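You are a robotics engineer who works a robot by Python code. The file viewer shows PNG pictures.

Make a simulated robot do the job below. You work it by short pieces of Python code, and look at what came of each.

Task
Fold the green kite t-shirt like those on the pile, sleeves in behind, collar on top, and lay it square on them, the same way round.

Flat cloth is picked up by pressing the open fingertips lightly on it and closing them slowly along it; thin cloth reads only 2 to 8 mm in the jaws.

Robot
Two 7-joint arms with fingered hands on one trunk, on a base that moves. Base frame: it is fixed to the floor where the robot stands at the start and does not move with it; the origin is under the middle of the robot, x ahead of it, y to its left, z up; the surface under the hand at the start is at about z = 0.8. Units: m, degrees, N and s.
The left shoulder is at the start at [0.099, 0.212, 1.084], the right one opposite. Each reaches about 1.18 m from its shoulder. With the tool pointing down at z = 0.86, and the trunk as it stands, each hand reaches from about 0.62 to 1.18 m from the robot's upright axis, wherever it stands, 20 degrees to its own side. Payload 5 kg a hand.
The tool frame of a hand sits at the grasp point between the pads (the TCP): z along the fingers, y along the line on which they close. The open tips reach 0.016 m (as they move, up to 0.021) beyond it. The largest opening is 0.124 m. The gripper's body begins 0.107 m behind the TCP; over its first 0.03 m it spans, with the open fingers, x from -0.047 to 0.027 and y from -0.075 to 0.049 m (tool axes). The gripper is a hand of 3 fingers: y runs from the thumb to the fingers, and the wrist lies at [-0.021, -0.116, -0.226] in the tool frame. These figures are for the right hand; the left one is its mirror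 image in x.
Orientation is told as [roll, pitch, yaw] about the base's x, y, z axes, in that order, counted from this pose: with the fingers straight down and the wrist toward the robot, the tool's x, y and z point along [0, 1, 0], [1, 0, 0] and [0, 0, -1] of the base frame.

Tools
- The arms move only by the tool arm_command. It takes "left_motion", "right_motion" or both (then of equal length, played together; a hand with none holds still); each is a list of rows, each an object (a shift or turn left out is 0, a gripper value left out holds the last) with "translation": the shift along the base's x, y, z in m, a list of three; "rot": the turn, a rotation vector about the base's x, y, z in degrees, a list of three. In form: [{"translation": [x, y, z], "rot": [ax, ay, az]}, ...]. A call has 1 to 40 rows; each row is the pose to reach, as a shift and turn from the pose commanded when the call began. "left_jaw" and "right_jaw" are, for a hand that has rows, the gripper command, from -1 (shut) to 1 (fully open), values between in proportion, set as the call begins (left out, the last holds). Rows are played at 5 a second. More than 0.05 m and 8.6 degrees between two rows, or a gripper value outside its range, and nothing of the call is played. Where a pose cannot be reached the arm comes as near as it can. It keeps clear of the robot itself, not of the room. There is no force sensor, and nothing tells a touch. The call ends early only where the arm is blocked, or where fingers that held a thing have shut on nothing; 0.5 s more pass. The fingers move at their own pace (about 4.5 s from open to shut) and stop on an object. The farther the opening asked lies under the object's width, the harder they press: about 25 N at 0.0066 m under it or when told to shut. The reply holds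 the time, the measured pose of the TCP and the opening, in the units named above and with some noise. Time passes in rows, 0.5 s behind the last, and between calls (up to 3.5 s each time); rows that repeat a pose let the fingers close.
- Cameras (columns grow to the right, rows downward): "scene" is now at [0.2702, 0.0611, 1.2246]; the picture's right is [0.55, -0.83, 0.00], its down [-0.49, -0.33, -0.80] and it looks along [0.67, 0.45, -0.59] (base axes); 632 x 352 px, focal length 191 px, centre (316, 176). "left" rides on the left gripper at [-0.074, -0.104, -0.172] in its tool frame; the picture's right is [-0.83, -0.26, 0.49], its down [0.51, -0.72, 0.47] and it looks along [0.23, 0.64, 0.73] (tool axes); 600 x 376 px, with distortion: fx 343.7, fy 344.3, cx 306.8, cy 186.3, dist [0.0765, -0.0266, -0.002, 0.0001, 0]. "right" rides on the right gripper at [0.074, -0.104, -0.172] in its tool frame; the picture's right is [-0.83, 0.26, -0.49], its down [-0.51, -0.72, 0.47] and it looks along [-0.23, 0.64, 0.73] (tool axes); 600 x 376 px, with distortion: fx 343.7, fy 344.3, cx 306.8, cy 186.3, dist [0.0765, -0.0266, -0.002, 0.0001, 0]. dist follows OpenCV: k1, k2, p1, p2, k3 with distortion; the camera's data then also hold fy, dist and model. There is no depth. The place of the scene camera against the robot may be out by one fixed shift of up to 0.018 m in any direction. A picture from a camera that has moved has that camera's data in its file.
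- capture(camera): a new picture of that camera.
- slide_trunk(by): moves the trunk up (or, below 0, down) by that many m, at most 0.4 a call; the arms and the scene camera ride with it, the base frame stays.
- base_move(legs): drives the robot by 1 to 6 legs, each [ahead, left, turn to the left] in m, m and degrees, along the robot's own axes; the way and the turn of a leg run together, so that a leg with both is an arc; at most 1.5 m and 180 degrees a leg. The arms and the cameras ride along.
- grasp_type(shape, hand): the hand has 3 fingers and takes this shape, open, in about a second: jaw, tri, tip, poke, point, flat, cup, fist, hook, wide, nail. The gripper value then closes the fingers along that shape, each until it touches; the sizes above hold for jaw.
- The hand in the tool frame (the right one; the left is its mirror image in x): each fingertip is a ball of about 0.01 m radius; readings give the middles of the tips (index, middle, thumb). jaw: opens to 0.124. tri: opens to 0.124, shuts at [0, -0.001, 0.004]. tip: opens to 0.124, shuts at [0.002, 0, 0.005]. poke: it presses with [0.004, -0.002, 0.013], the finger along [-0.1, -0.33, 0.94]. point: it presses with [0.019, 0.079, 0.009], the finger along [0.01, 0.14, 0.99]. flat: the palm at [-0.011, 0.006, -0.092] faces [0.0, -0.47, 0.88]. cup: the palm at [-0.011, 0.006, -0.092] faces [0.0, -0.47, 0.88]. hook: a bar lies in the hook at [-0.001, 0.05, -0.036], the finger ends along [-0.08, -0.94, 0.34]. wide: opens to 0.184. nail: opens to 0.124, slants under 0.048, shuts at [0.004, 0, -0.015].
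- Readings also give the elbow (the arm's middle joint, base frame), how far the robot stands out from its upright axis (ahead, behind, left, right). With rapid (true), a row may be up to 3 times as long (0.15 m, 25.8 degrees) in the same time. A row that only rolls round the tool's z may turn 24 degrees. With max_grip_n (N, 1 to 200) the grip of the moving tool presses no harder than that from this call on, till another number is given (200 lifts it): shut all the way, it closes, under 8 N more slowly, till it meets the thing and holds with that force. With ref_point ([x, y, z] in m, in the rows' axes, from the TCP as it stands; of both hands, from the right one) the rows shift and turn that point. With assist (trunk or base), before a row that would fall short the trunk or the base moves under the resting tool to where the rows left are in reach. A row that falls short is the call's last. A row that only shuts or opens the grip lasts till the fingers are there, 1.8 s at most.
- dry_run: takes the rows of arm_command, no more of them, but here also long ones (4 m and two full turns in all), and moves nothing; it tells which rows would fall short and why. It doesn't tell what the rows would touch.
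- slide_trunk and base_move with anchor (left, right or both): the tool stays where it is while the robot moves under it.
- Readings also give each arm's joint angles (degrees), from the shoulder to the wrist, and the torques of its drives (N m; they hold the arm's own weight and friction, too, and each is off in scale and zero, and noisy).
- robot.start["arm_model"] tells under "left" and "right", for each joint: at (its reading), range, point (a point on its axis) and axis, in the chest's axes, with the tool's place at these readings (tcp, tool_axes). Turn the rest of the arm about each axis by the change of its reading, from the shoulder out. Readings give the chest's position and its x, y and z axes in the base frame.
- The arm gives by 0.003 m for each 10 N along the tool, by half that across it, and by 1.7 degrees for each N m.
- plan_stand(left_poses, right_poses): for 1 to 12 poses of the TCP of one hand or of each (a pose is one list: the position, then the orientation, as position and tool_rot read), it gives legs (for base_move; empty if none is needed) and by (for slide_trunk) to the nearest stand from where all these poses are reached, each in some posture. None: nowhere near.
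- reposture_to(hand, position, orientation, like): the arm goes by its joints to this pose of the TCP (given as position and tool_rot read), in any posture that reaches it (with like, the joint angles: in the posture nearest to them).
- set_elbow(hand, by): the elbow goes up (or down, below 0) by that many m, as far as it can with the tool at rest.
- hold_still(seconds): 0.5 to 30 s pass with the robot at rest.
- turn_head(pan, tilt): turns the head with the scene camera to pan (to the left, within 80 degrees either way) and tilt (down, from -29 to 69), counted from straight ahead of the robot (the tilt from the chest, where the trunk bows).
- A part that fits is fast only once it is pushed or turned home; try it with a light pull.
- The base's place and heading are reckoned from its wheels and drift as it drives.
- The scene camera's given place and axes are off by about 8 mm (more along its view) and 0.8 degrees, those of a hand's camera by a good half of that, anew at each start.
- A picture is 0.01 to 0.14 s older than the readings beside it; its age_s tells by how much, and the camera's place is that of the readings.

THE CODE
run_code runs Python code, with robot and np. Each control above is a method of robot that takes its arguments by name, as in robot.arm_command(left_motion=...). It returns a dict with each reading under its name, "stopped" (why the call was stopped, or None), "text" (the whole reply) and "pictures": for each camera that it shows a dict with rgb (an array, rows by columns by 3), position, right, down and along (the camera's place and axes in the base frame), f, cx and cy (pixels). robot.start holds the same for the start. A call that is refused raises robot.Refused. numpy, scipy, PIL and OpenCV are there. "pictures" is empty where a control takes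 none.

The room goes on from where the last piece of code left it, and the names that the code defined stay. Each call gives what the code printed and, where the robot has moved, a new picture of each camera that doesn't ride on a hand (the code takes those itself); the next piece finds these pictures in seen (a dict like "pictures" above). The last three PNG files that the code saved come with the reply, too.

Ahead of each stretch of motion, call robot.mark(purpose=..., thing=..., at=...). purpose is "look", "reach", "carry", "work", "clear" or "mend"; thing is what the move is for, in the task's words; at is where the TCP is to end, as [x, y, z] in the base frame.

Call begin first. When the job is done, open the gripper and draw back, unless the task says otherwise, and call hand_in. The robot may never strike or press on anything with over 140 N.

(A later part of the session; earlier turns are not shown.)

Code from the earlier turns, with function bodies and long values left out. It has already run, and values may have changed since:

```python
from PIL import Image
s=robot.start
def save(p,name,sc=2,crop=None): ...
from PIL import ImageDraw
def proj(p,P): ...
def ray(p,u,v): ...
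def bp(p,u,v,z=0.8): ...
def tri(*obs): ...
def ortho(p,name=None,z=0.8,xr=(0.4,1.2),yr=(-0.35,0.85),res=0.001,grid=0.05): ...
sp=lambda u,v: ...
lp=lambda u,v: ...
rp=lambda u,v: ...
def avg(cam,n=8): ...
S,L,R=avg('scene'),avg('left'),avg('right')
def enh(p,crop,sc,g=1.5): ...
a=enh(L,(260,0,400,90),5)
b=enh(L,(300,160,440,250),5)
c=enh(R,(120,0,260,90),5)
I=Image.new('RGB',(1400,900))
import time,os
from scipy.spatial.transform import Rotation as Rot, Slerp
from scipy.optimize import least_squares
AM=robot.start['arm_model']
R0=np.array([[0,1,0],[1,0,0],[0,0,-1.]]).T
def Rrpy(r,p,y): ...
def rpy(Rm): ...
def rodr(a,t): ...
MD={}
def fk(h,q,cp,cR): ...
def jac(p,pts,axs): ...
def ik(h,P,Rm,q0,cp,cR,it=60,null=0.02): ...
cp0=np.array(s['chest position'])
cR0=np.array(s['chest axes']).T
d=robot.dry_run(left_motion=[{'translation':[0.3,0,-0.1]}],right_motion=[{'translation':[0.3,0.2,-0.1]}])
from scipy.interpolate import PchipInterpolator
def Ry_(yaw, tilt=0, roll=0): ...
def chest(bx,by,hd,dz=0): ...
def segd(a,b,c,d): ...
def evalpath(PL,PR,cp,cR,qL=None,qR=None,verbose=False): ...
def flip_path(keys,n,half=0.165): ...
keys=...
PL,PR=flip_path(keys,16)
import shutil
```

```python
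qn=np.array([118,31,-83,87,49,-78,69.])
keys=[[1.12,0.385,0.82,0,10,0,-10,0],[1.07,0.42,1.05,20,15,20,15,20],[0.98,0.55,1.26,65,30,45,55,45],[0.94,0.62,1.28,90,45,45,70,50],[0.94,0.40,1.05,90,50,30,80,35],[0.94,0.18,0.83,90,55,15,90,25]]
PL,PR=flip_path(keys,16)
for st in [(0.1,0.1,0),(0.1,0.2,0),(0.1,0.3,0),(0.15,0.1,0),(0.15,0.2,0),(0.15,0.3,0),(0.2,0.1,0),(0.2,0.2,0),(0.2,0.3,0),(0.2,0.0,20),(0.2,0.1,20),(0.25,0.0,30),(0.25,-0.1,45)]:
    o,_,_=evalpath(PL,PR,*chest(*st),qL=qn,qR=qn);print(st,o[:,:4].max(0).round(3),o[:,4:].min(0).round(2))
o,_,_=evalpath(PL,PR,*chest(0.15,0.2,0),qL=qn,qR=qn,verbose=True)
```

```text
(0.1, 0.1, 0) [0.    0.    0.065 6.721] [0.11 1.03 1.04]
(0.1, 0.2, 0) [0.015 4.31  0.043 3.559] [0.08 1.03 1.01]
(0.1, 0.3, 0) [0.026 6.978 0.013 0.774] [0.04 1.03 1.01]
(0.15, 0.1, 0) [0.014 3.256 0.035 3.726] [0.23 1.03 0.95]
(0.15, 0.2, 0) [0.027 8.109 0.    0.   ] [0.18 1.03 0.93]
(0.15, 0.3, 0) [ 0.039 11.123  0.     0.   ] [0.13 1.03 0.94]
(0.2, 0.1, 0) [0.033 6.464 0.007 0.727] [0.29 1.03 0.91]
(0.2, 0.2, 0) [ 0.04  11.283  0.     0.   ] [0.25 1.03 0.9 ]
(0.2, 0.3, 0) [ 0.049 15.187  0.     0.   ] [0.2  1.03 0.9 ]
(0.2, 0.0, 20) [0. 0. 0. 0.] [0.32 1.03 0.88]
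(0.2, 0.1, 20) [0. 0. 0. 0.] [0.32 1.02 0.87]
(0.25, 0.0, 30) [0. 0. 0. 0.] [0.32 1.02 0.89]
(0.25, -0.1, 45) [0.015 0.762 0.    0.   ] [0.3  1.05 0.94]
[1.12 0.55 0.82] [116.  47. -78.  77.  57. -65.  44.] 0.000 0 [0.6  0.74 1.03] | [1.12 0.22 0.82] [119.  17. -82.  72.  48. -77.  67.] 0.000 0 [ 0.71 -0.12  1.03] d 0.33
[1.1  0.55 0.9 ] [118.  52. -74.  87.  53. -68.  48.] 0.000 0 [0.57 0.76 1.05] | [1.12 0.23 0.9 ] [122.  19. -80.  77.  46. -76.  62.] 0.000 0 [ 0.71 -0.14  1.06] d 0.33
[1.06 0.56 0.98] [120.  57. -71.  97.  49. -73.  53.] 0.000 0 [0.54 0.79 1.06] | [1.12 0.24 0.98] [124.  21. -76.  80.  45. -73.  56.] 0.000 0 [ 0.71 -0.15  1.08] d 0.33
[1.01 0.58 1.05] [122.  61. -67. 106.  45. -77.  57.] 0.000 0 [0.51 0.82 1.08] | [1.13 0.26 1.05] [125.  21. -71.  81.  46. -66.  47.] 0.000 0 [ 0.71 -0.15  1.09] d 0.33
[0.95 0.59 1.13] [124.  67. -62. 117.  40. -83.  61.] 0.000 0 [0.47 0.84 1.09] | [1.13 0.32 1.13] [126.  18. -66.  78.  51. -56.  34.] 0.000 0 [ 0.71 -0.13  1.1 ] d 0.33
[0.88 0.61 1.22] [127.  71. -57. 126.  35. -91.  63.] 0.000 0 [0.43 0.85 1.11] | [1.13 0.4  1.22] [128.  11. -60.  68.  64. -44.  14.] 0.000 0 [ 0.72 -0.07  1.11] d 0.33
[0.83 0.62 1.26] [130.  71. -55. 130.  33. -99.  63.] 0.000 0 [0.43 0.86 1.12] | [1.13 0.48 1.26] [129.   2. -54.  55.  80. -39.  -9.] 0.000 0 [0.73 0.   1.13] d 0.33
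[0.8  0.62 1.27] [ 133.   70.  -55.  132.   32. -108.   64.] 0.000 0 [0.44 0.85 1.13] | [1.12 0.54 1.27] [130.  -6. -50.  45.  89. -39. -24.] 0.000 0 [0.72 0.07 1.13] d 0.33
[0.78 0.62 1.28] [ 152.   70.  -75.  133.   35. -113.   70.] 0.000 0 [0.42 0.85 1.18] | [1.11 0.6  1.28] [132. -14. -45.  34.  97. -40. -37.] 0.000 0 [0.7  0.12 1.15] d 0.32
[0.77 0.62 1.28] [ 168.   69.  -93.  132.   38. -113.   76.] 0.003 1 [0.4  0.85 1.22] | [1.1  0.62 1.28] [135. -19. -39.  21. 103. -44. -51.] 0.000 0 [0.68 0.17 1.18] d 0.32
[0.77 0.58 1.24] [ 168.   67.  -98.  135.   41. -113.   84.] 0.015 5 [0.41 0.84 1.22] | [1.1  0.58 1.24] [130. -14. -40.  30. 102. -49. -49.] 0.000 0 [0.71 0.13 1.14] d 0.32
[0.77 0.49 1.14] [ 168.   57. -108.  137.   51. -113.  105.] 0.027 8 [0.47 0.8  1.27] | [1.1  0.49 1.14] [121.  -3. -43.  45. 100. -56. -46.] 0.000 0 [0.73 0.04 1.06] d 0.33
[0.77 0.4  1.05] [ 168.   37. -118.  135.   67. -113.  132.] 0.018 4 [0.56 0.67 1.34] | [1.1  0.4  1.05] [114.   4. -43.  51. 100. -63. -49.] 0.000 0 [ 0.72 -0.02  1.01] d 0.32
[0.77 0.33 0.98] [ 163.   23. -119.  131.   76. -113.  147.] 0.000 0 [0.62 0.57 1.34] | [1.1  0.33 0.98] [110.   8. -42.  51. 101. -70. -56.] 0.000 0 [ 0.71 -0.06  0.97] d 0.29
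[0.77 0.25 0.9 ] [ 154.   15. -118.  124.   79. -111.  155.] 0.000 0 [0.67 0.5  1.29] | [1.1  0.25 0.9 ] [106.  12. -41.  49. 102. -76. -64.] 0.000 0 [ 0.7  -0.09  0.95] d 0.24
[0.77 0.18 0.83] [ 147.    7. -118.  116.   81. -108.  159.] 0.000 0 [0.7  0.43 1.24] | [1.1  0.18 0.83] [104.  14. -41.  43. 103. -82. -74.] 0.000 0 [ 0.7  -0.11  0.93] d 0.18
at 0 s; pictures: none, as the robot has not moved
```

```python
def two(keysL,keysR,n):
    o=[]
    for K in (keysL,keysR):
        K=np.array(K,float);f=PchipInterpolator(np.arange(len(K)),K)
        o.append([(f(t)[:3],Ry_(*f(t)[3:])) for t in np.linspace(0,len(K)-1,n)])
    return o
ph={}
ph['flip']=flip_path(keys,11)
ph['near']=two([[.78,.62,.82,0,0],[.86,.62,.90,0,0],[.93,.62,.83,0,-20]],[[.68,.25,.82,0,0],[.85,.25,.98,0,0],[1.01,.25,.83,0,-20]],3)
ph['far']=two([[1.10,.62,.82,0,0],[1.03,.62,.90,0,0],[.95,.62,.84,0,20]],[[1.20,.25,.82,0,0],[1.03,.25,.98,0,10],[.87,.25,.84,0,20]],3)
ph['half']=two([[.87,.19,.82,-80,0],[.87,.4,1.02,-80,0],[.87,.61,.84,-80,20]],[[1.01,.19,.82,80,0],[1.01,.4,1.02,80,0],[1.01,.61,.84,80,-10]],3)
ph['carry']=two([[.87,.42,.82,-80,0],[.81,.1,1.12,-80,0],[.81,-.16,.87,-80,0]],[[1.01,.42,.82,80,0],[.95,.1,1.12,80,0],[.95,-.16,.87,80,0]],3)
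t0=time.time()
for st in [(0.15,0.1,0,0.0),(0.15,0.1,10,0.0),(0.18,0.1,15,0.0),(0.15,0.1,0,0.1),(0.15,0.15,0,0.1),(0.15,0.1,10,0.1),(0.18,0.1,15,0.1),(0.18,0.05,20,0.1),(0.15,0.2,10,0.1)]:
    print(st)
    for k,(PL,PR) in ph.items():
        o,_,_=evalpath([PL[0]]+PL,[PR[0]]+PR,*chest(*st),qL=qn,qR=qn);o=o[1:];print('   ',k,o[:,:4].max(0).round(3),o[:,4:].min(0).round(2))
print(time.time()-t0)
```

```text
(0.15, 0.1, 0, 0.0)
    flip [0.038 4.027 0.035 3.726] [0.23 1.03 0.96]
    near [0. 0. 0. 0.] [0.38 1.04 1.08]
    far [0. 0. 0. 0.] [0.38 1.03 1.01]
    half [ 0.     0.     0.071 10.1  ] [0.14 1.   0.99]
    carry [0. 0. 0. 0.] [0.14 1.02 1.  ]
(0.15, 0.1, 10, 0.0)
    flip [0.    0.    0.002 0.258] [0.26 1.02 0.91]
    near [0. 0. 0. 0.] [0.38 1.04 1.08]
    far [0. 0. 0. 0.] [0.38 1.   1.01]
    half [0.    0.    0.026 4.064] [0.14 0.97 1.  ]
    carry [0. 0. 0. 0.] [0.14 1.   1.  ]
(0.18, 0.1, 15, 0.0)
    flip [0. 0. 0. 0.] [0.3  1.02 0.89]
    near [0. 0. 0. 0.] [0.38 1.04 1.09]
    far [0. 0. 0. 0.] [0.38 0.99 1.02]
    half [0. 0. 0. 0.] [0.14 0.96 1.  ]
    carry [0. 0. 0. 0.] [0.14 1.   1.  ]
(0.15, 0.1, 0, 0.1)
    flip [0.    0.    0.021 2.111] [0.2  1.09 1.02]
    near [0. 0. 0. 0.] [0.38 1.11 1.08]
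    far [0. 0. 0. 0.] [0.38 1.09 1.03]
    half [ 0.     0.     0.077 10.319] [0.14 1.07 1.05]
    carry [0. 0. 0. 0.] [0.14 1.07 1.06]
(0.15, 0.15, 0, 0.1)
    flip [0.088 9.555 0.    0.017] [0.17 1.08 1.01]
    near [0. 0. 0. 0.] [0.38 1.11 1.07]
    far [0. 0. 0. 0.] [0.38 1.09 1.02]
    half [0.    0.    0.048 7.069] [0.14 1.06 1.05]
    carry [0. 0. 0. 0.] [0.14 1.07 1.06]
(0.15, 0.1, 10, 0.1)
    flip [0. 0. 0. 0.] [0.23 1.08 0.97]
    near [0. 0. 0. 0.] [0.38 1.1  1.08]
    far [0. 0. 0. 0.] [0.38 1.07 1.03]
    half [0.    0.    0.116 6.93 ] [0.14 1.04 1.06]
    carry [0. 0. 0. 0.] [0.14 1.07 1.06]
(0.18, 0.1, 15, 0.1)
    flip [0. 0. 0. 0.] [0.28 1.07 0.96]
    near [0. 0. 0. 0.] [0.38 1.1  1.09]
    far [0. 0. 0. 0.] [0.38 1.06 1.03]
    half [0.    0.    0.002 0.252] [0.14 1.03 1.07]
    carry [0. 0. 0. 0.] [0.14 1.06 1.05]
(0.18, 0.05, 20, 0.1)
    flip [0. 0. 0. 0.] [0.31 1.08 0.96]
    near [0. 0. 0. 0.] [0.38 1.1  1.1 ]
    far [0. 0. 0. 0.] [0.38 1.04 1.04]
    half [0.    0.    0.016 0.779] [0.14 1.03 1.07]
    carry [0. 0. 0. 0.] [0.14 1.06 1.06]
(0.15, 0.2, 10, 0.1)
    flip [0. 0. 0. 0.] [0.19 1.07 0.97]
    near [0. 0. 0. 0.] [0.38 1.1  1.06]
    far [0. 0. 0. 0.] [0.38 1.05 1.03]
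    half [0. 0. 0. 0.] [0.14 1.02 1.06]
    carry [0. 0. 0. 0.] [0.14 1.06 1.05]
4.413355827331543
at 0 s; pictures: none, as the robot has not moved
```

```python
def show(r):
    for k in ['stopped','clock','left_position','left_tool_rot','left_gripper_width','left_joint angles','left_elbow','right_position','right_tool_rot','right_gripper_width','right_joint angles','right_elbow','robot x, y, heading','chest position','chest axes']:
        print(k,r.get(k),end='; ' if k not in('clock','left_elbow','right_elbow') else '\n')
    print()
robot.mark(purpose='reach',thing='green kite t-shirt',at=[1.12,0.385,0.82])
r=robot.slide_trunk(by=0.1);show(r);print(r['trunk travel left (down, up)'],r['stands out'])
```

```text
stopped None; clock 1.7
left_position [0.5181, 0.4924, 1.1404]; left_tool_rot [0.3, 0.1, 0.1]; left_gripper_width 0.1235; left_joint angles [33.8, 74.4, 37.3, 126.8, 80.4, -99.2, 26.8]; left_elbow [0.116, 0.6781, 1.072]
right_position [0.7005, -0.0487, 1.1421]; right_tool_rot [0.0, 0.2, 0.0]; right_gripper_width 0.1238; right_joint angles [109.0, 29.2, -49.5, 115.1, 53.8, -114.2, 62.4]; right_elbow [0.509, -0.4212, 1.1093]
robot x, y, heading [0.0002, -0.0016, -0.0]; chest position [0.0664, 0.0003, 1.1887]; chest axes [[0.8537, -0.0002, -0.5208], [0.0001, 1.0, -0.0002], [0.5208, 0.0001, 0.8537]]; 
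[-0.373, 0.191] [0.8, 0.28, 0.77, 0.51]
at 2 s; pictures: scene
```

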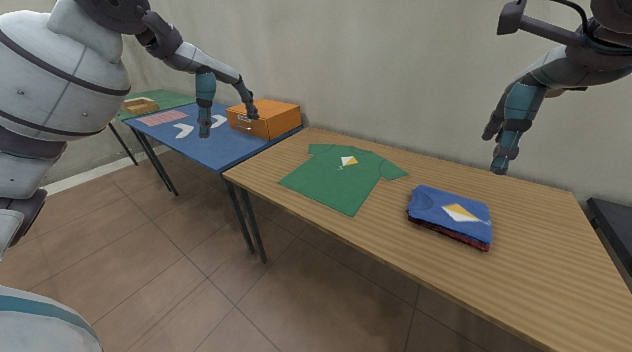

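```python
S1,L1,R1=avg('scene'),avg('left'),avg('right')
print({a:b for a,b in S1.items() if a!='rgb'})
cp0=np.array(r['chest position']);cR0=np.array(r['chest axes']).T
for st in [(0.18,0.12,15),(0.2,0.12,15),(0.2,0.15,12),(0.22,0.12,15),(0.22,0.15,15),(0.2,0.18,10),(0.22,0.1,20)]:
    print(st)
    for k,(PL,PR) in ph.items():
        o,_,_=evalpath([PL[0]]+PL,[PR[0]]+PR,*chest(*st),qL=qn,qR=qn);o=o[1:];print('   ',k,o[:,:4].max(0).round(3),o[:,4:].min(0).round(2))
save(L1,'l.png');save(R1,'r.png')
```

```text
{'position': array([0.2462, 0.0613, 1.3253]), 'right': array([ 5.546e-01, -8.321e-01, -1.000e-04]), 'down': array([-0.4947, -0.3296, -0.8041]), 'along': array([ 0.6691,  0.446 , -0.5945]), 'f': 191.2, 'cx': 316.0, 'cy': 176.0, 'age_s': 0.028}
(0.18, 0.12, 15)
    flip [0. 0. 0. 0.] [0.26 1.08 0.96]
    near [0. 0. 0. 0.] [0.38 1.1  1.09]
    far [0. 0. 0. 0.] [0.38 1.05 1.04]
    half [0.    0.    0.002 0.282] [0.14 1.02 1.07]
    carry [0. 0. 0. 0.] [0.14 1.06 1.06]
(0.2, 0.12, 15)
    flip [0. 0. 0. 0.] [0.28 1.07 0.95]
    near [0. 0. 0. 0.] [0.38 1.1  1.09]
    far [0. 0. 0. 0.] [0.38 1.06 1.04]
    half [0. 0. 0. 0.] [0.14 1.03 1.07]
    carry [0. 0. 0. 0.] [0.14 1.06 1.06]
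(0.2, 0.15, 12)
    flip [0. 0. 0. 0.] [0.26 1.08 0.95]
    near [0. 0. 0. 0.] [0.38 1.1  1.09]
    far [0. 0. 0. 0.] [0.38 1.06 1.04]
    half [0. 0. 0. 0.] [0.14 1.03 1.07]
    carry [0. 0. 0. 0.] [0.14 1.06 1.06]
(0.22, 0.12, 15)
    flip [0. 0. 0. 0.] [0.3  1.07 0.95]
    near [0. 0. 0. 0.] [0.38 1.1  1.1 ]
    far [0. 0. 0. 0.] [0.38 1.06 1.04]
    half [0. 0. 0. 0.] [0.14 1.03 1.07]
    carry [0. 0. 0. 0.] [0.14 1.06 1.06]
(0.22, 0.15, 15)
    flip [0. 0. 0. 0.] [0.29 1.07 0.95]
    near [0.    0.    0.006 0.803] [0.38 1.1  1.09]
    far [0. 0. 0. 0.] [0.38 1.06 1.04]
    half [0. 0. 0. 0.] [0.14 1.03 1.08]
    carry [0. 0. 0. 0.] [0.14 1.06 1.06]
(0.2, 0.18, 10)
    flip [0. 0. 0. 0.] [0.24 1.08 0.96]
    near [0. 0. 0. 0.] [0.38 1.1  1.08]
    far [0. 0. 0. 0.] [0.38 1.07 1.03]
    half [0. 0. 0. 0.] [0.14 1.03 1.07]
    carry [0. 0. 0. 0.] [0.14 1.07 1.06]
(0.22, 0.1, 20)
    flip [0. 0. 0. 0.] [0.32 1.07 0.96]
    near [0. 0. 0. 0.] [0.38 1.1  1.11]
    far [0. 0. 0. 0.] [0.38 1.05 1.04]
    half [0. 0. 0. 0.] [0.14 1.02 1.08]
    carry [0. 0. 0. 0.] [0.14 1.06 1.06]
at 2 s; pictures: l.png, r.png
```

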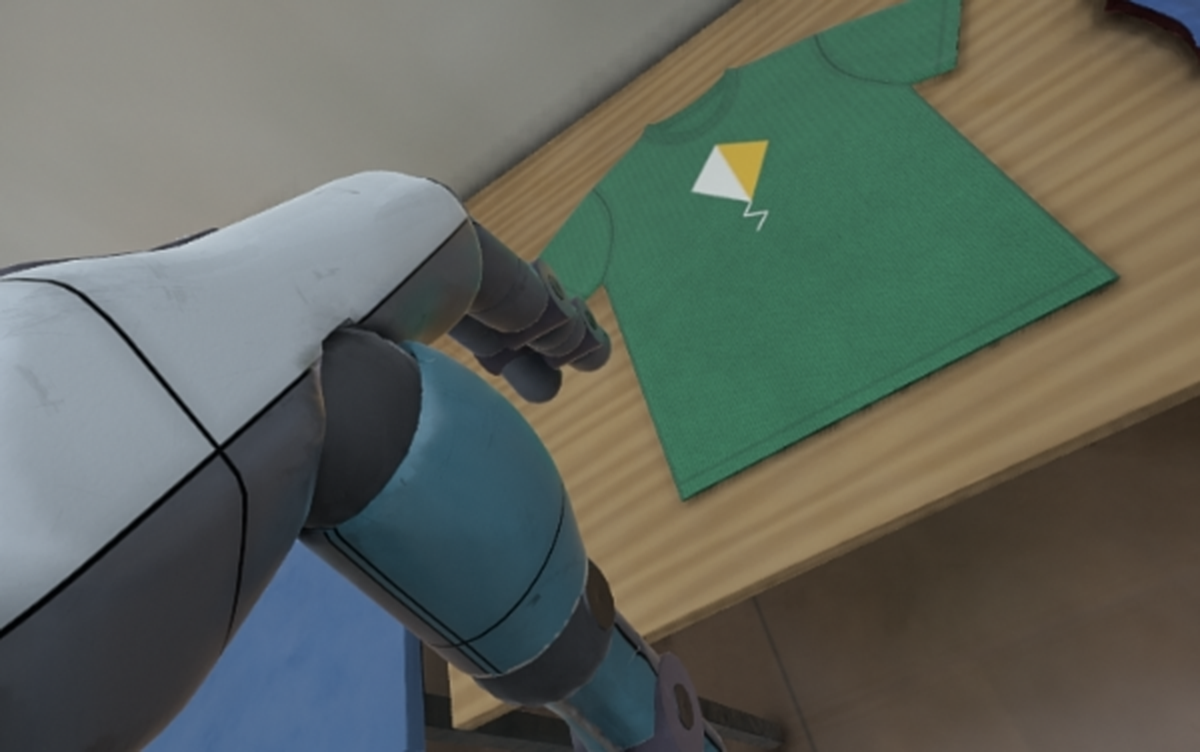

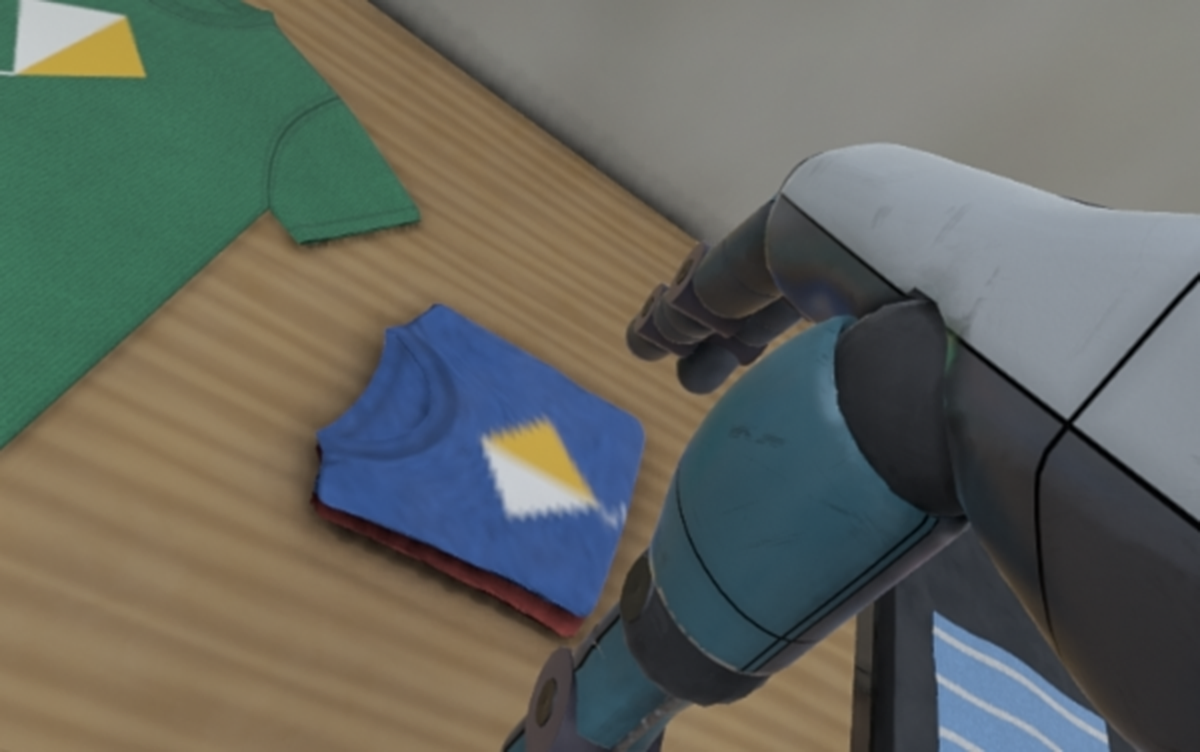

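```python
robot.mark(purpose='reach',thing='green kite t-shirt',at=[1.12,0.385,0.82])
r=robot.base_move(legs=[[0.2,0.12,15]]);show(r)
r=robot.turn_head(pan=-2,tilt=38-31.4+0) if False else r
print(r['head pan, tilt'])
```

```text
stopped None; clock 3.3
left_position [0.5626, 0.7573, 1.1391]; left_tool_rot [0.1, 0.3, 14.9]; left_gripper_width 0.1235; left_joint angles [33.8, 74.5, 37.3, 126.7, 80.6, -99.2, 26.8]; left_elbow [0.124, 0.8311, 1.073]
right_position [0.8779, 0.2816, 1.1405]; right_tool_rot [-0.4, 0.4, 14.8]; right_gripper_width 0.1238; right_joint angles [109.2, 29.1, -49.7, 114.9, 53.9, -114.4, 62.3]; right_elbow [0.786, -0.13, 1.11]
robot x, y, heading [0.1847, 0.1449, 14.7]; chest position [0.2524, 0.166, 1.1887]; chest axes [[0.8241, 0.2173, -0.5231], [-0.2562, 0.9666, -0.0022], [0.5052, 0.1359, 0.8523]]; 
[33.7, 36.5]
at 3 s; pictures: scene
```

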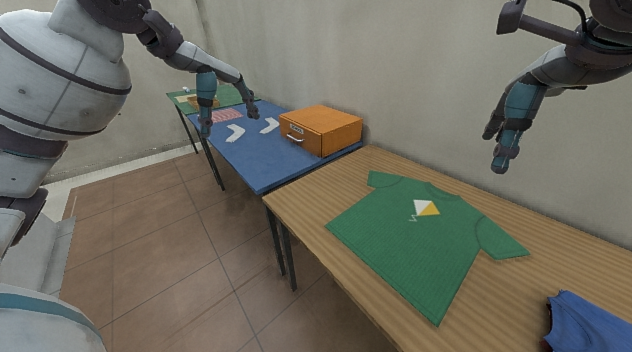

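```python
robot.mark(purpose='look',thing='green kite t-shirt and pile',at=[1.12,0.385,0.82])
r=robot.turn_head(pan=-3,tilt=40);print(r['head pan, tilt']);show(r)
S2,L2,R2=avg('scene'),avg('left'),avg('right')
print({a:b for a,b in S2.items() if a!='rgb'})
ortho(S2,'s.png',z=0.805,xr=(0.55,1.35));save(L2,'l.png');save(R2,'r.png')
```

```text
[-2.9, 40.0]
stopped None; clock 4.7
left_position [0.5593, 0.7543, 1.1421]; left_tool_rot [0.4, 0.1, 15.0]; left_gripper_width 0.1235; left_joint angles [33.8, 74.5, 37.3, 126.8, 80.5, -99.2, 26.8]; left_elbow [0.1238, 0.8321, 1.0729]
right_position [0.8746, 0.2785, 1.1429]; right_tool_rot [-0.3, 0.3, 14.8]; right_gripper_width 0.1238; right_joint angles [109.2, 29.1, -49.7, 114.9, 53.9, -114.5, 62.3]; right_elbow [0.7861, -0.1289, 1.11]
robot x, y, heading [0.1845, 0.1453, 14.8]; chest position [0.2488, 0.1627, 1.1889]; chest axes [[0.8254, 0.2193, -0.5202], [-0.2566, 0.9665, 0.0002], [0.5028, 0.1333, 0.854]]; 
{'position': array([0.4386, 0.2073, 1.3188]), 'right': array([ 2.065e-01, -9.784e-01, -2.000e-04]), 'down': array([-0.6283, -0.1325, -0.7666]), 'along': array([ 0.75  ,  0.1585, -0.6421]), 'f': 191.2, 'cx': 316.0, 'cy': 176.0, 'age_s': 0.034}
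at 5 s; pictures: scene, s.png, l.png, r.png
```

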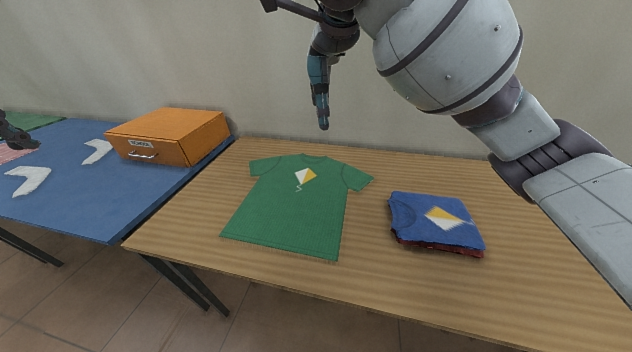

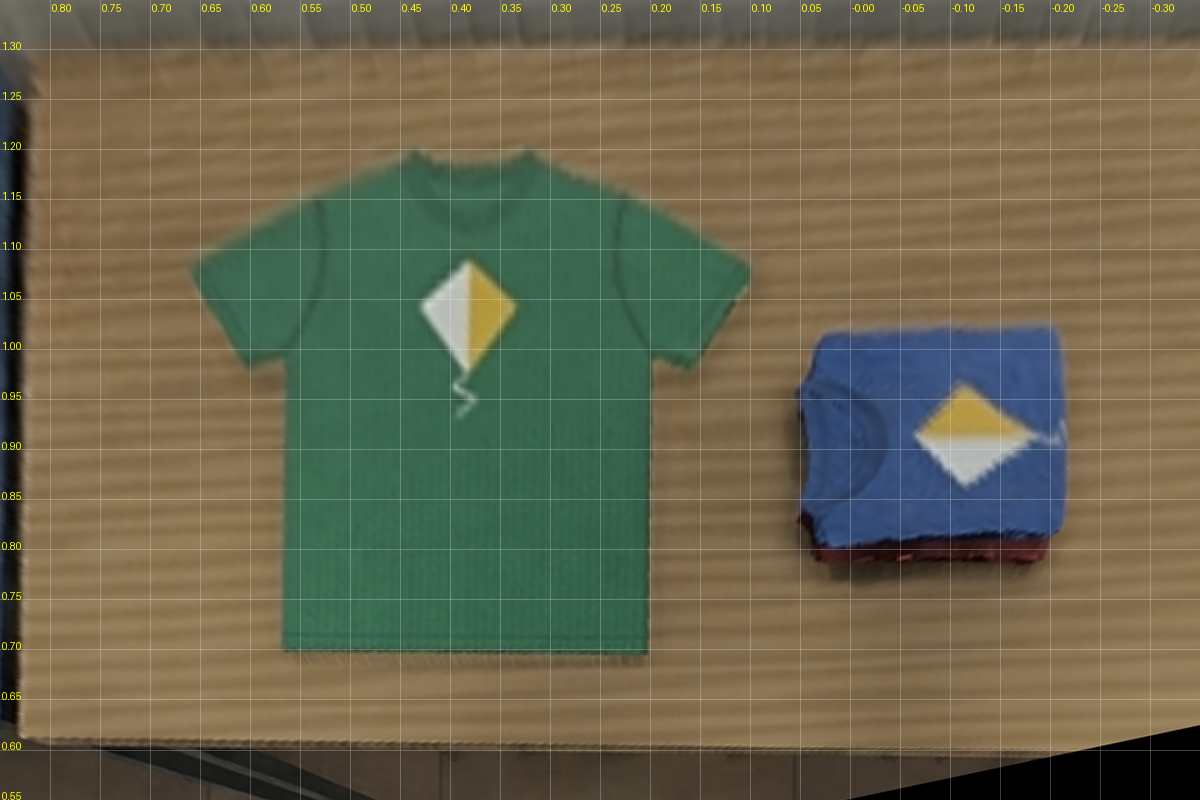

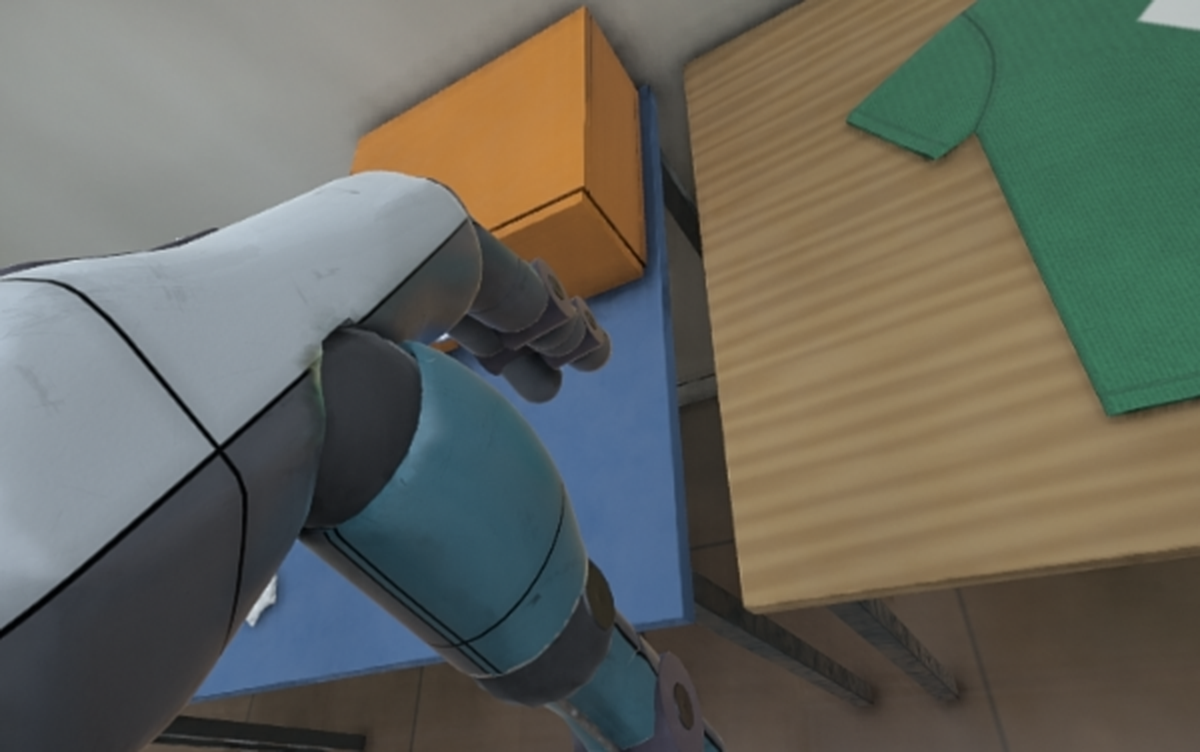

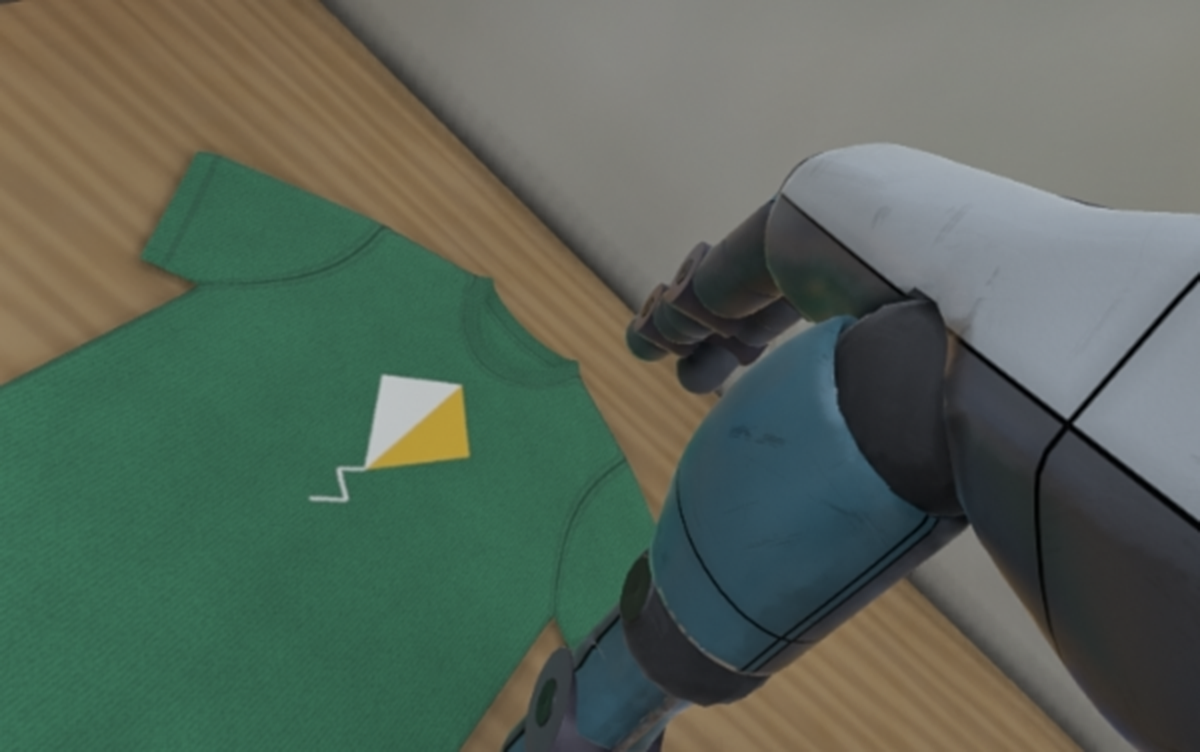

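```python
obs={
'L':(L,'left',0,dict(hemL=(629,457),hemR=(1125,186),kt=(682,76),kr=(735,68),kl=(652,127),kb=(714,134),nL=(608,64),shL=(551,131),apL=(555,231))),
'L1':(L1,'left',0,dict(hemL=(683,501),hemR=(1118,278),kt=(716,145),kr=(768,140),kl=(692,191),kb=(750,202),nL=(648,125),nR=(729,69),shL=(594,189),shR=(814,36),apL=(605,285),apR=(912,86),clR=(956,68))),
'R':(R,'right',0,dict(stR=(453,146),clR=(321,162),apR=(285,122),shR=(358,8))),
'R1':(R1,'right',0,dict(stR=(421,221),clR=(300,245),apR=(270,210),shR=(339,97),nR=(274,13),kt=(126,16),kr=(146,77),kb=(15,73))),
'L2':(L2,'left',1,dict(stL=(847,122),clL=(934,160),apL=(976,133),hemL=(1110,416),kl=(1138,21),shL=(964,12))),
'R2':(R2,'right',1,dict(stL=(199,152),clL=(141,260),apL=(196,286),shL=(386,227),nL=(492,279),nR=(578,361),shR=(626,459),apR=(554,617),kt=(461,385),kl=(382,374),kr=(469,457),kb=(367,469)))}
obs={k:(p,c,b,{n:(u/2-.25,v/2-.25) for n,(u,v) in d.items()}) for k,(p,c,b,d) in obs.items()}
def addS(key,p,b,pts):
    obs[key]=(p,'scene',b,pts)
o2=lambda c,rw:tuple(proj(S2,[1.35-rw/1000,0.85-c/1000,0.805]))
addS('S2',S2,1,dict(hemL=o2(283,650),hemR=o2(648,654),kt=o2(469,259),kl=o2(420,306),kr=o2(517,306),kb=o2(468,375),nL=o2(414,149),nR=o2(529,149),stL=o2(190,270),stR=o2(753,270),clL=o2(248,369),clR=o2(692,370),apL=o2(286,357),apR=o2(652,359)))
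o0=lambda c,rw:tuple(proj(S,[1.2-rw/1000,0.85-c/1000,0.8]))
addS('S',S,0,dict(hemL=o0(272,494),hemR=o0(640,494),kt=o0(454,93),kl=o0(404,143),kr=o0(504,144),kb=o0(455,213),stL=o0(172,106),stR=o0(744,102),clL=o0(231,208),clR=o0(686,205),apR=o0(642,192)))
def corr(p,x):
    Rc=np.stack([p['right'],p['down'],p['along']],1);q=dict(p)
    q['position']=p['position']+Rc@x[:3];Rn=Rc@Rot.from_rotvec(x[3:6]).as_matrix()
    q['right'],q['down'],q['along']=Rn.T;return q
def BA():
    names=sorted({n for o in obs.values() for n in o[3]});keys=list(obs)
    init=[]
    for n in names:
        init.append(np.mean([bp(o[0],*o[3][n],0.805)[:2] for o in obs.values() if n in o[3]],0))
    ci={'left':0,'right':1,'scene':2}
    def unpack(x): return x[:18].reshape(3,6),x[18:21],x[21],x[22:22+6*len(keys)].reshape(-1,6),x[22+6*len(keys):].reshape(-1,2)
    def f(x):
        C,B,z,E,P=unpack(x);res=[]
        for i,k in enumerate(keys):
            p,c,b,d=obs[k];q=corr(p,C[ci[c]]+E[i])
            X=np.array([[*P[names.index(n)],z+(0.001 if n[0]=='k' else -0.001)] for n in d])
            if b==0:
                c0=np.array([0.2,0.1,0]);X=(X-c0)@Rot.from_euler('z',B[2]).as_matrix().T+c0+[B[0],B[1],0]
            res+=list(((proj(q,X)-np.array(list(d.values())))/0.7).ravel())
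            res+=list(E[i]/([.002]*3+[.003]*3 if c!='scene' else [.001]*3+[.002]*3))
        res+=list((C[:2]/([.003]*3+[.006]*3)).ravel())+list(C[2]/([.01]*3+[.01]*3))+list(B/[.004,.004,.005])+[(z-0.805)/0.02]
        return np.array(res)
    x0=np.r_[np.zeros(21),0.805,np.zeros(6*len(keys)),np.ravel(init)]
    o=least_squares(f,x0,x_scale=0.003);C,B,z,E,P=unpack(o.x)
    cov=np.linalg.inv(o.jac.T@o.jac)
    print('cost',o.cost,len(o.fun),'z',z,'+-',cov[21,21]**.5,'B',B.round(4));print(C.round(4))
    return {c:C[i] for c,i in ci.items()},z,dict(zip(names,P))
CAL,zc,PT=BA()
for n in PT:print(n,PT[n].round(4))
```

```text
cost 20.612339676444314 224 z 0.8007057933183499 +- 0.004622572770945965 B [0.0009 0.0002 0.0047]
[[-0.0024 -0.0022 -0.003   0.0041 -0.0044 -0.003 ]
 [-0.0022  0.0021  0.0017 -0.0059 -0.0026 -0.0056]
 [ 0.0011  0.0054  0.0094  0.0001  0.0055  0.0131]]
apL [0.9973 0.5591]
apR [0.9898 0.1924]
clL [0.9857 0.5958]
clR [0.9753 0.1565]
hemL [0.7066 0.5639]
hemR [0.6977 0.2024]
kb [0.9767 0.3769]
kl [1.0439 0.4233]
kr [1.0416 0.3267]
kt [1.0872 0.3732]
nL [1.2021 0.4286]
nR [1.1998 0.3123]
shL [1.1596 0.5242]
shR [1.1513 0.2192]
stL [1.0853 0.6539]
stR [1.0718 0.0931]
at 5 s; pictures: none, as the robot has not moved
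```

```python
def state():
    return robot.capture(camera='scene')
st=state();print([k for k in st])
last=r
CMD={h:(np.array(r[h+'_position']),Rrpy(*r[h+'_tool_rot'])) for h in('left','right')}
def rows_from(h,poses):
    p0,Rm0=CMD[h]
    return [{'translation':[float(v) for v in (p-p0)],'rot':[float(v) for v in Rot.from_matrix(Rm@Rm0.T).as_rotvec(degrees=True)]} for p,Rm in poses]
def jaw(w): return float(np.clip(w/0.124*2-1,-1,1))
def dense(h,keys,start=True,m=400,ts=None):
    # keys: list of (pos,R); smooth path through them
    ks=([CMD[h]] if start else [])+[(np.array(p,float),Rm) for p,Rm in keys]
    t=np.arange(len(ks)) if ts is None else np.array(ts,float);tt=np.linspace(t[0],t[-1],m)
    P=PchipInterpolator(t,np.array([k[0] for k in ks]))(tt)
    Rs=Slerp(t,Rot.from_matrix(np.array([k[1] for k in ks])))(tt)
    return P,Rs
def timed(paths,step=0.04,ang=7.0,ease=True,n=None):
    cost=np.max([np.maximum(np.linalg.norm(np.diff(P,axis=0),axis=1)/step,np.degrees((Rs[1:]*Rs[:-1].inv()).magnitude())/ang) for P,Rs in paths.values()],0)+1e-9
    c=np.r_[0,np.cumsum(cost)]
    N=n or int(np.ceil(c[-1]+(2 if ease else 0)))
    w=np.ones(N)
    if ease and N>=5: w[0]=w[-1]=0.35;w[1]=w[-2]=0.7
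    u=np.cumsum(w)/w.sum()*c[-1];idx=np.interp(u,c,np.arange(len(c)))
    out={}
    for h,(P,Rs) in paths.items():
        sl=Slerp(np.arange(len(P)),Rs)
        out[h]=[(np.array([np.interp(i,np.arange(len(P)),P[:,k]) for k in range(3)]),sl(min(i,len(P)-1)).as_matrix()) for i in idx]
    return out
def plan(left=None,right=None,ts=None,**kw):
    return timed({h:dense(h,k,ts=ts) for h,k in(('left',left),('right',right)) if k},**kw)
def dry(pl):
    d=robot.dry_run(**{h+'_motion':rows_from(h,p) for h,p in pl.items()});print(len(list(pl.values())[0]),'rows:',d['text']);return d
def go(pl,quiet=False,**kw):
    global last
    r=robot.arm_command(**{h+'_motion':rows_from(h,p) for h,p in pl.items()},**kw);last=r
    for h,p in pl.items():
        CMD[h]=p[-1]
        if r['stopped']: CMD[h]=(np.array(r[h+'_position']),Rrpy(*r[h+'_tool_rot']))
    if not quiet or r['stopped']:
        print('t',r['clock'],'stopped',r['stopped'])
        for h in pl:
            print(h,'pos',r[h+'_position'],'err mm',((np.array(r[h+'_position'])-pl[h][-1][0])*1000).round(1),'rot',r[h+'_tool_rot'],'w',r[h+'_gripper_width'],'q',r[h+'_joint angles'],'elb',r[h+'_elbow'])
        if r['stopped']:print(r['text'])
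    return r
def fwd(y): return np.array([np.cos(np.radians(y)),np.sin(np.radians(y)),0])
gL=np.array([1.151,0.538,0.82])-0.035*fwd(18);gR=np.array([1.144,0.207,0.82])-0.035*fwd(-18)
print(gL,gR)
up=np.array([0,0,1.])
pre=plan(left=[(gL+[-0.12,0.03,0.16],Ry_(17)),(gL+0.05*up,Ry_(18))],right=[(gR+[-0.05,0.01,0.16],Ry_(-8)),(gR+0.05*up,Ry_(-18))],ts=[0,1.6,2.4],step=0.045)
dry(pre)
keys=[[1.115,0.373,0.82,0,18,0,-18,0],[1.07,0.41,1.05,20,22,20,10,20],[0.98,0.55,1.26,65,40,40,55,40],[0.94,0.62,1.29,90,55,45,80,45],[0.94,0.40,1.05,90,60,30,90,30],[0.94,0.18,0.83,90,60,20,95,20]]
PL,PR=flip_path(keys,26,0.155)
full={'left':pre['left'][1::2]+[pre['left'][-1]]+PL,'right':pre['right'][1::2]+[pre['right'][-1]]+PR}
dry(full)
```

```text
['stopped', 'text', 'taken', 'pictures']
[1.11771302 0.52718441 0.82      ] [1.11071302 0.21781559 0.82      ]
18 rows: every row is in reach
left fingertips at the last pose, as now bent (base frame): [[1.189, 0.54, 0.866], [1.181, 0.564, 0.865], [1.05, 0.505, 0.868]]
right fingertips at the last pose, as now bent (base frame): [[1.182, 0.204, 0.866], [1.175, 0.18, 0.865], [1.043, 0.24, 0.868]]
36 rows: every row is in reach
left fingertips at the last pose, as now bent (base frame): [[0.828, 0.234, 0.85], [0.806, 0.247, 0.849], [0.752, 0.122, 0.803]]
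right fingertips at the last pose, as now bent (base frame): [[1.081, 0.247, 0.851], [1.105, 0.25, 0.85], [1.101, 0.113, 0.803]]
at 5 s; pictures: scene
```

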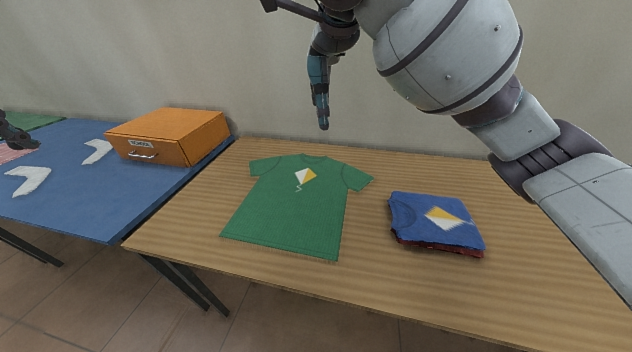

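```python
robot.mark(purpose='reach',thing='shoulders of the green kite t-shirt',at=[float(v) for v in gR])
r=go(pre,left_jaw=jaw(0.042),right_jaw=jaw(0.042))
print(r['left_fingertips'],r['right_fingertips'],r['left_joint torques'],r['right_joint torques'],r['chest position'])
L3,R3=avg('left',4),avg('right',4)
def mark_img(p,pts,name,sc=2,g=1.2):
    im=Image.fromarray(np.clip(p['rgb']*float(g),0,255).astype(np.uint8)).resize((p['rgb'].shape[1]*sc,p['rgb'].shape[0]*sc),Image.LANCZOS);D=ImageDraw.Draw(im)
    for n,X in pts.items():
        u,v=(proj(p,X)+0.5)*sc-0.5;D.ellipse([u-3,v-3,u+3,v+3],outline=(255,0,0));D.text((u+4,v),n,fill=(255,255,0))
    im.save(name)
def tips(r,h):
    Rm=Rrpy(*r[h+'_tool_rot']);return np.array(r[h+'_position'])+np.array(r[h+'_fingertips'])@Rm.T
for h,p,nm in(('left',L3,'l.png'),('right',R3,'r.png')):
    pts={n:[*PT[n],zc] for n in PT};T=tips(r,h)
    for i in range(3):pts[f't{i}']=T[i];pts[f'g{i}']=[*T[i][:2],zc]
    mark_img(corr(p,CAL[h]),pts,nm)
```

```text
t 10.9 stopped None
left pos [1.1181, 0.5279, 0.8696] err mm [ 0.4  0.7 -0.4] rot [-0.2, -0.1, 17.7] w 0.0429 q [93.0, 18.8, -44.8, 67.2, 29.9, -76.2, 33.1] elb [0.5817, 0.605, 0.9829]
right pos [1.1114, 0.2169, 0.8697] err mm [ 0.7 -0.9 -0.3] rot [0.2, 0.1, -17.7] w 0.0432 q [102.8, 31.8, -71.5, 84.2, 37.1, -90.0, 79.4] elb [0.77, -0.148, 1.0551]
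[[-0.0078, 0.03, 0.0048], [0.0151, 0.0315, 0.0052], [0.0006, -0.0322, 0.003]] [[0.0083, 0.0307, 0.0052], [-0.0148, 0.0307, 0.0053], [-0.0004, -0.0313, 0.0028]] [47.13, 2.29, 14.14, 8.79, -0.45, 1.11, -0.33] [49.48, 1.12, 20.74, 5.78, -1.82, 0.71, 0.06] [0.2489, 0.163, 1.1893]
at 11 s; pictures: scene, l.png, r.png
```

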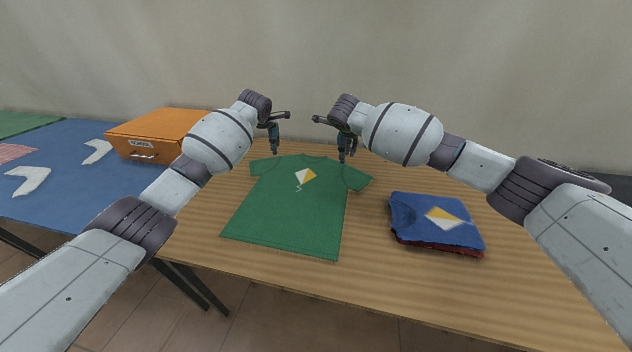

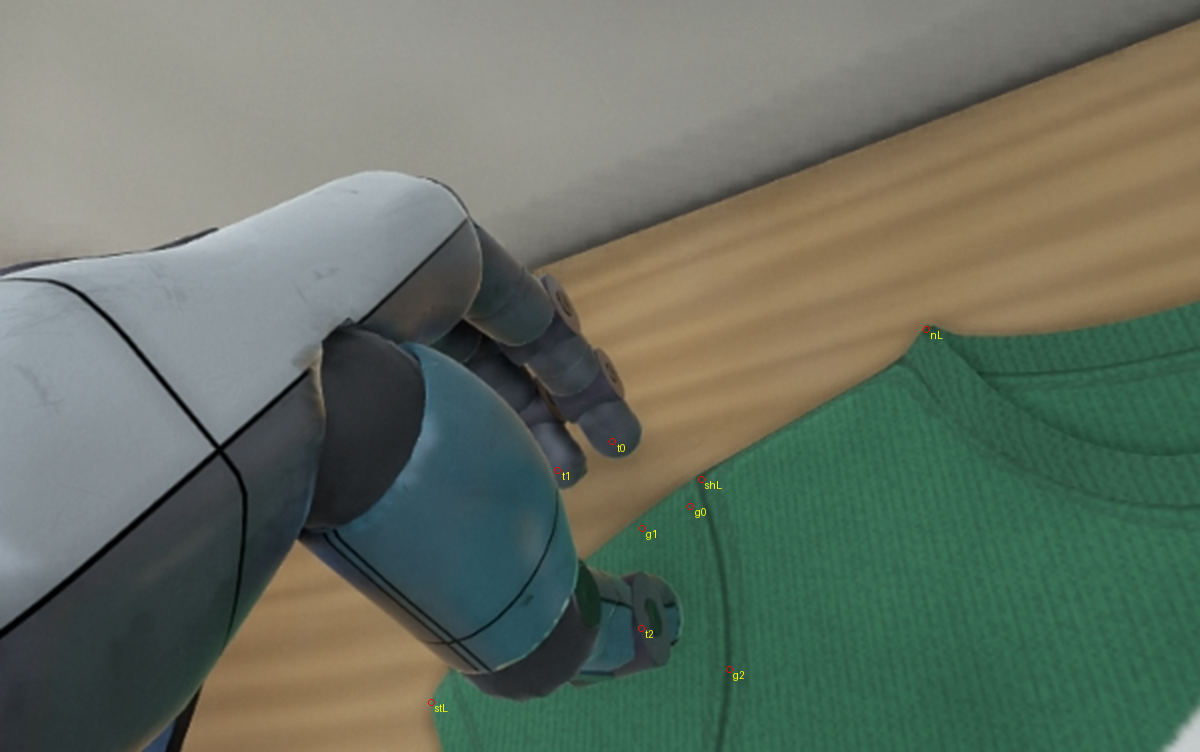

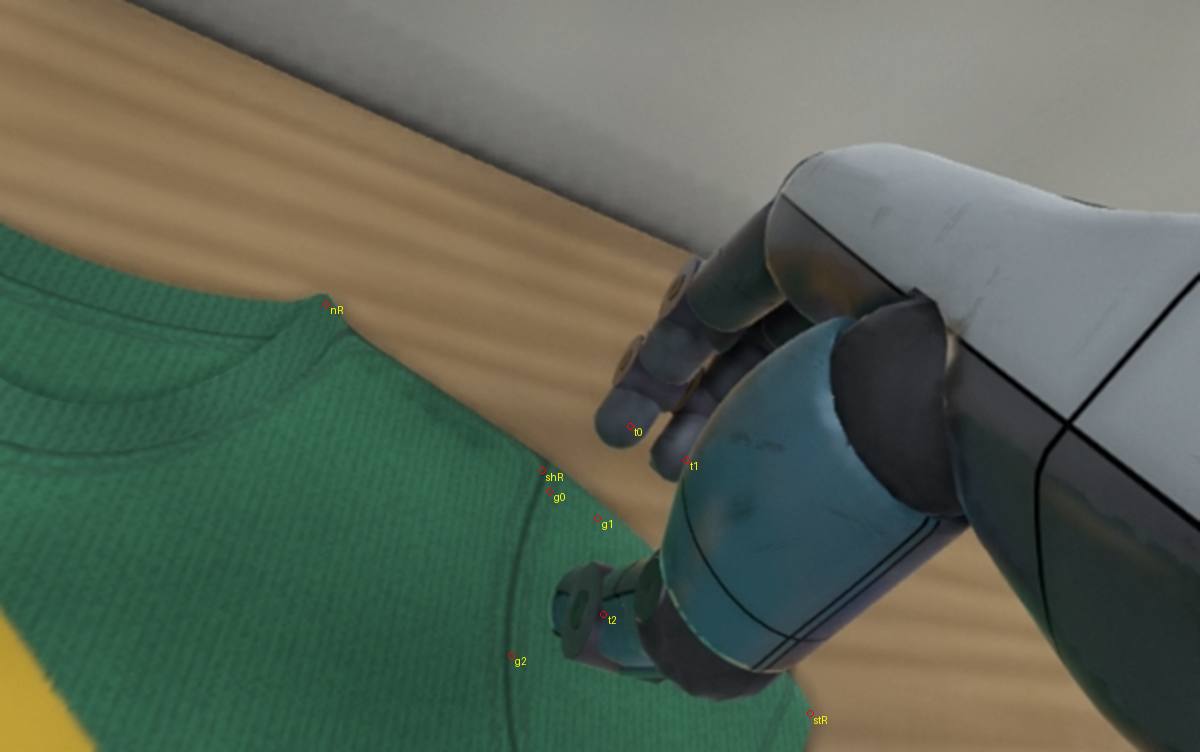

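```python
hv=lambda d:{n:(u/2-.25,v/2-.25) for n,(u,v) in d.items()}
obs['L3']=(L3,'left',1,hv(dict(nL=(929,325),shL=(698,477),stL=(431,701))))
obs['R3']=(R3,'right',1,hv(dict(nR=(327,294),shR=(547,462),stR=(813,712))))
CAL,zc,PT=BA()
def wrench(r,h,r0):
    cp=np.array(r['chest position']);cR=np.array(r['chest axes']).T
    p,_,pts,axs=fk(h,r[h+'_joint angles'],cp,cR);J=jac(p,pts,axs)[:3]
    dt=np.array(r[h+'_joint torques'])-np.array(r0[h+'_joint torques'])
    return np.linalg.lstsq(J.T,-dt,rcond=None)[0].round(1),dt.round(2)
r_free=last
def at_z(h,z,Rm=None,xy=None):
    p,R_=CMD[h];return (np.array([*(p[:2] if xy is None else xy),z]),R_ if Rm is None else Rm)
pl=plan(left=[at_z('left',0.821,Ry_(18,2))],right=[at_z('right',0.821,Ry_(-18,2))],step=0.012)
r=go(pl)
for h in('left','right'):print(h,wrench(r,h,r_free),r[h+'_fingertips'])
r_a=r
```

```text
cost 24.685299996504774 248 z 0.8031421576044186 +- 0.0028821925496608372 B [ 0.0004 -0.0008  0.0056]
[[-0.002  -0.0029 -0.0031  0.0056 -0.0056 -0.0036]
 [-0.0024  0.0028  0.0017 -0.0038 -0.0011 -0.0047]
 [ 0.0009  0.004   0.0097  0.0012  0.0064  0.0137]]
t 13.3 stopped None
left pos [1.1186, 0.5265, 0.8208] err mm [ 0.9 -0.7 -0.2] rot [-0.4, -1.7, 18.0] w 0.0429 q [90.0, 19.2, -46.2, 66.9, 27.8, -71.3, 35.1] elb [0.57, 0.604, 0.9599]
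right pos [1.1113, 0.2172, 0.8211] err mm [ 0.6 -0.6  0.1] rot [0.2, -1.9, -18.2] w 0.0432 q [100.2, 31.5, -73.7, 83.8, 33.1, -87.1, 82.4] elb [0.7636, -0.148, 1.0329]
left (array([-2.6,  0.1,  0.9]), array([ 0.32, -0.75, -0.19, -0.49, -0.24, -0.01,  0.22])) [[-0.0078, 0.03, 0.0048], [0.0151, 0.0315, 0.0052], [0.0006, -0.0322, 0.003]]
right (array([ 1.7,  1. , -1.7]), array([ 0.95,  0.45, -0.13,  0.63, -0.34, -0.27,  0.02])) [[0.0083, 0.0307, 0.0052], [-0.0148, 0.0307, 0.0053], [-0.0004, -0.0313, 0.0028]]
at 13 s; pictures: scene
```

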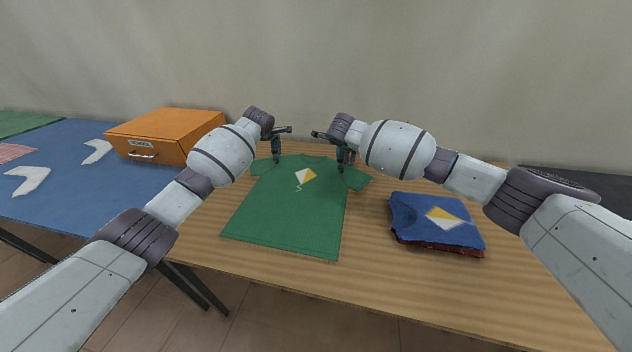

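```python
pl=plan(left=[at_z('left',0.815)],right=[at_z('right',0.815)],n=2)
r=go(pl)
for h in('left','right'):print(h,wrench(r,h,r_a),r[h+'_fingertips'])
L4,R4=avg('left',3),avg('right',3)
for h,p,nm in(('left',L4,'l.png'),('right',R4,'r.png')):
    pts={n:[*PT[n],zc] for n in PT}
    mark_img(corr(p,CAL[h]),pts,nm)
```

```text
t 14.2 stopped None
left pos [1.1173, 0.5268, 0.8168] err mm [-0.4 -0.4  1.8] rot [-0.4, -1.7, 18.0] w 0.0426 q [89.8, 19.1, -46.2, 66.7, 27.7, -70.9, 35.0] elb [0.5689, 0.6041, 0.958]
right pos [1.1109, 0.2173, 0.82] err mm [ 0.2 -0.5  5. ] rot [0.3, -1.7, -18.2] w 0.0419 q [100.0, 31.4, -73.5, 83.5, 33.2, -86.9, 82.3] elb [0.7641, -0.1471, 1.032]
left (array([4.2, 0.3, 3. ]), array([-4.45,  1.03, -2.21, -0.37,  0.17, -0.39, -0.23])) [[-0.0078, 0.03, 0.0048], [0.0151, 0.0315, 0.0052], [0.0001, -0.0312, 0.0031]]
right (array([ 0.4, -0.1,  8.6]), array([-6.97, -0.05, -4.53, -1.32,  1.28, -0.33, -0.12])) [[0.0083, 0.0307, 0.0052], [-0.0148, 0.0307, 0.0053], [0.0007, -0.0317, 0.0041]]
at 14 s; pictures: scene, l.png, r.png
```

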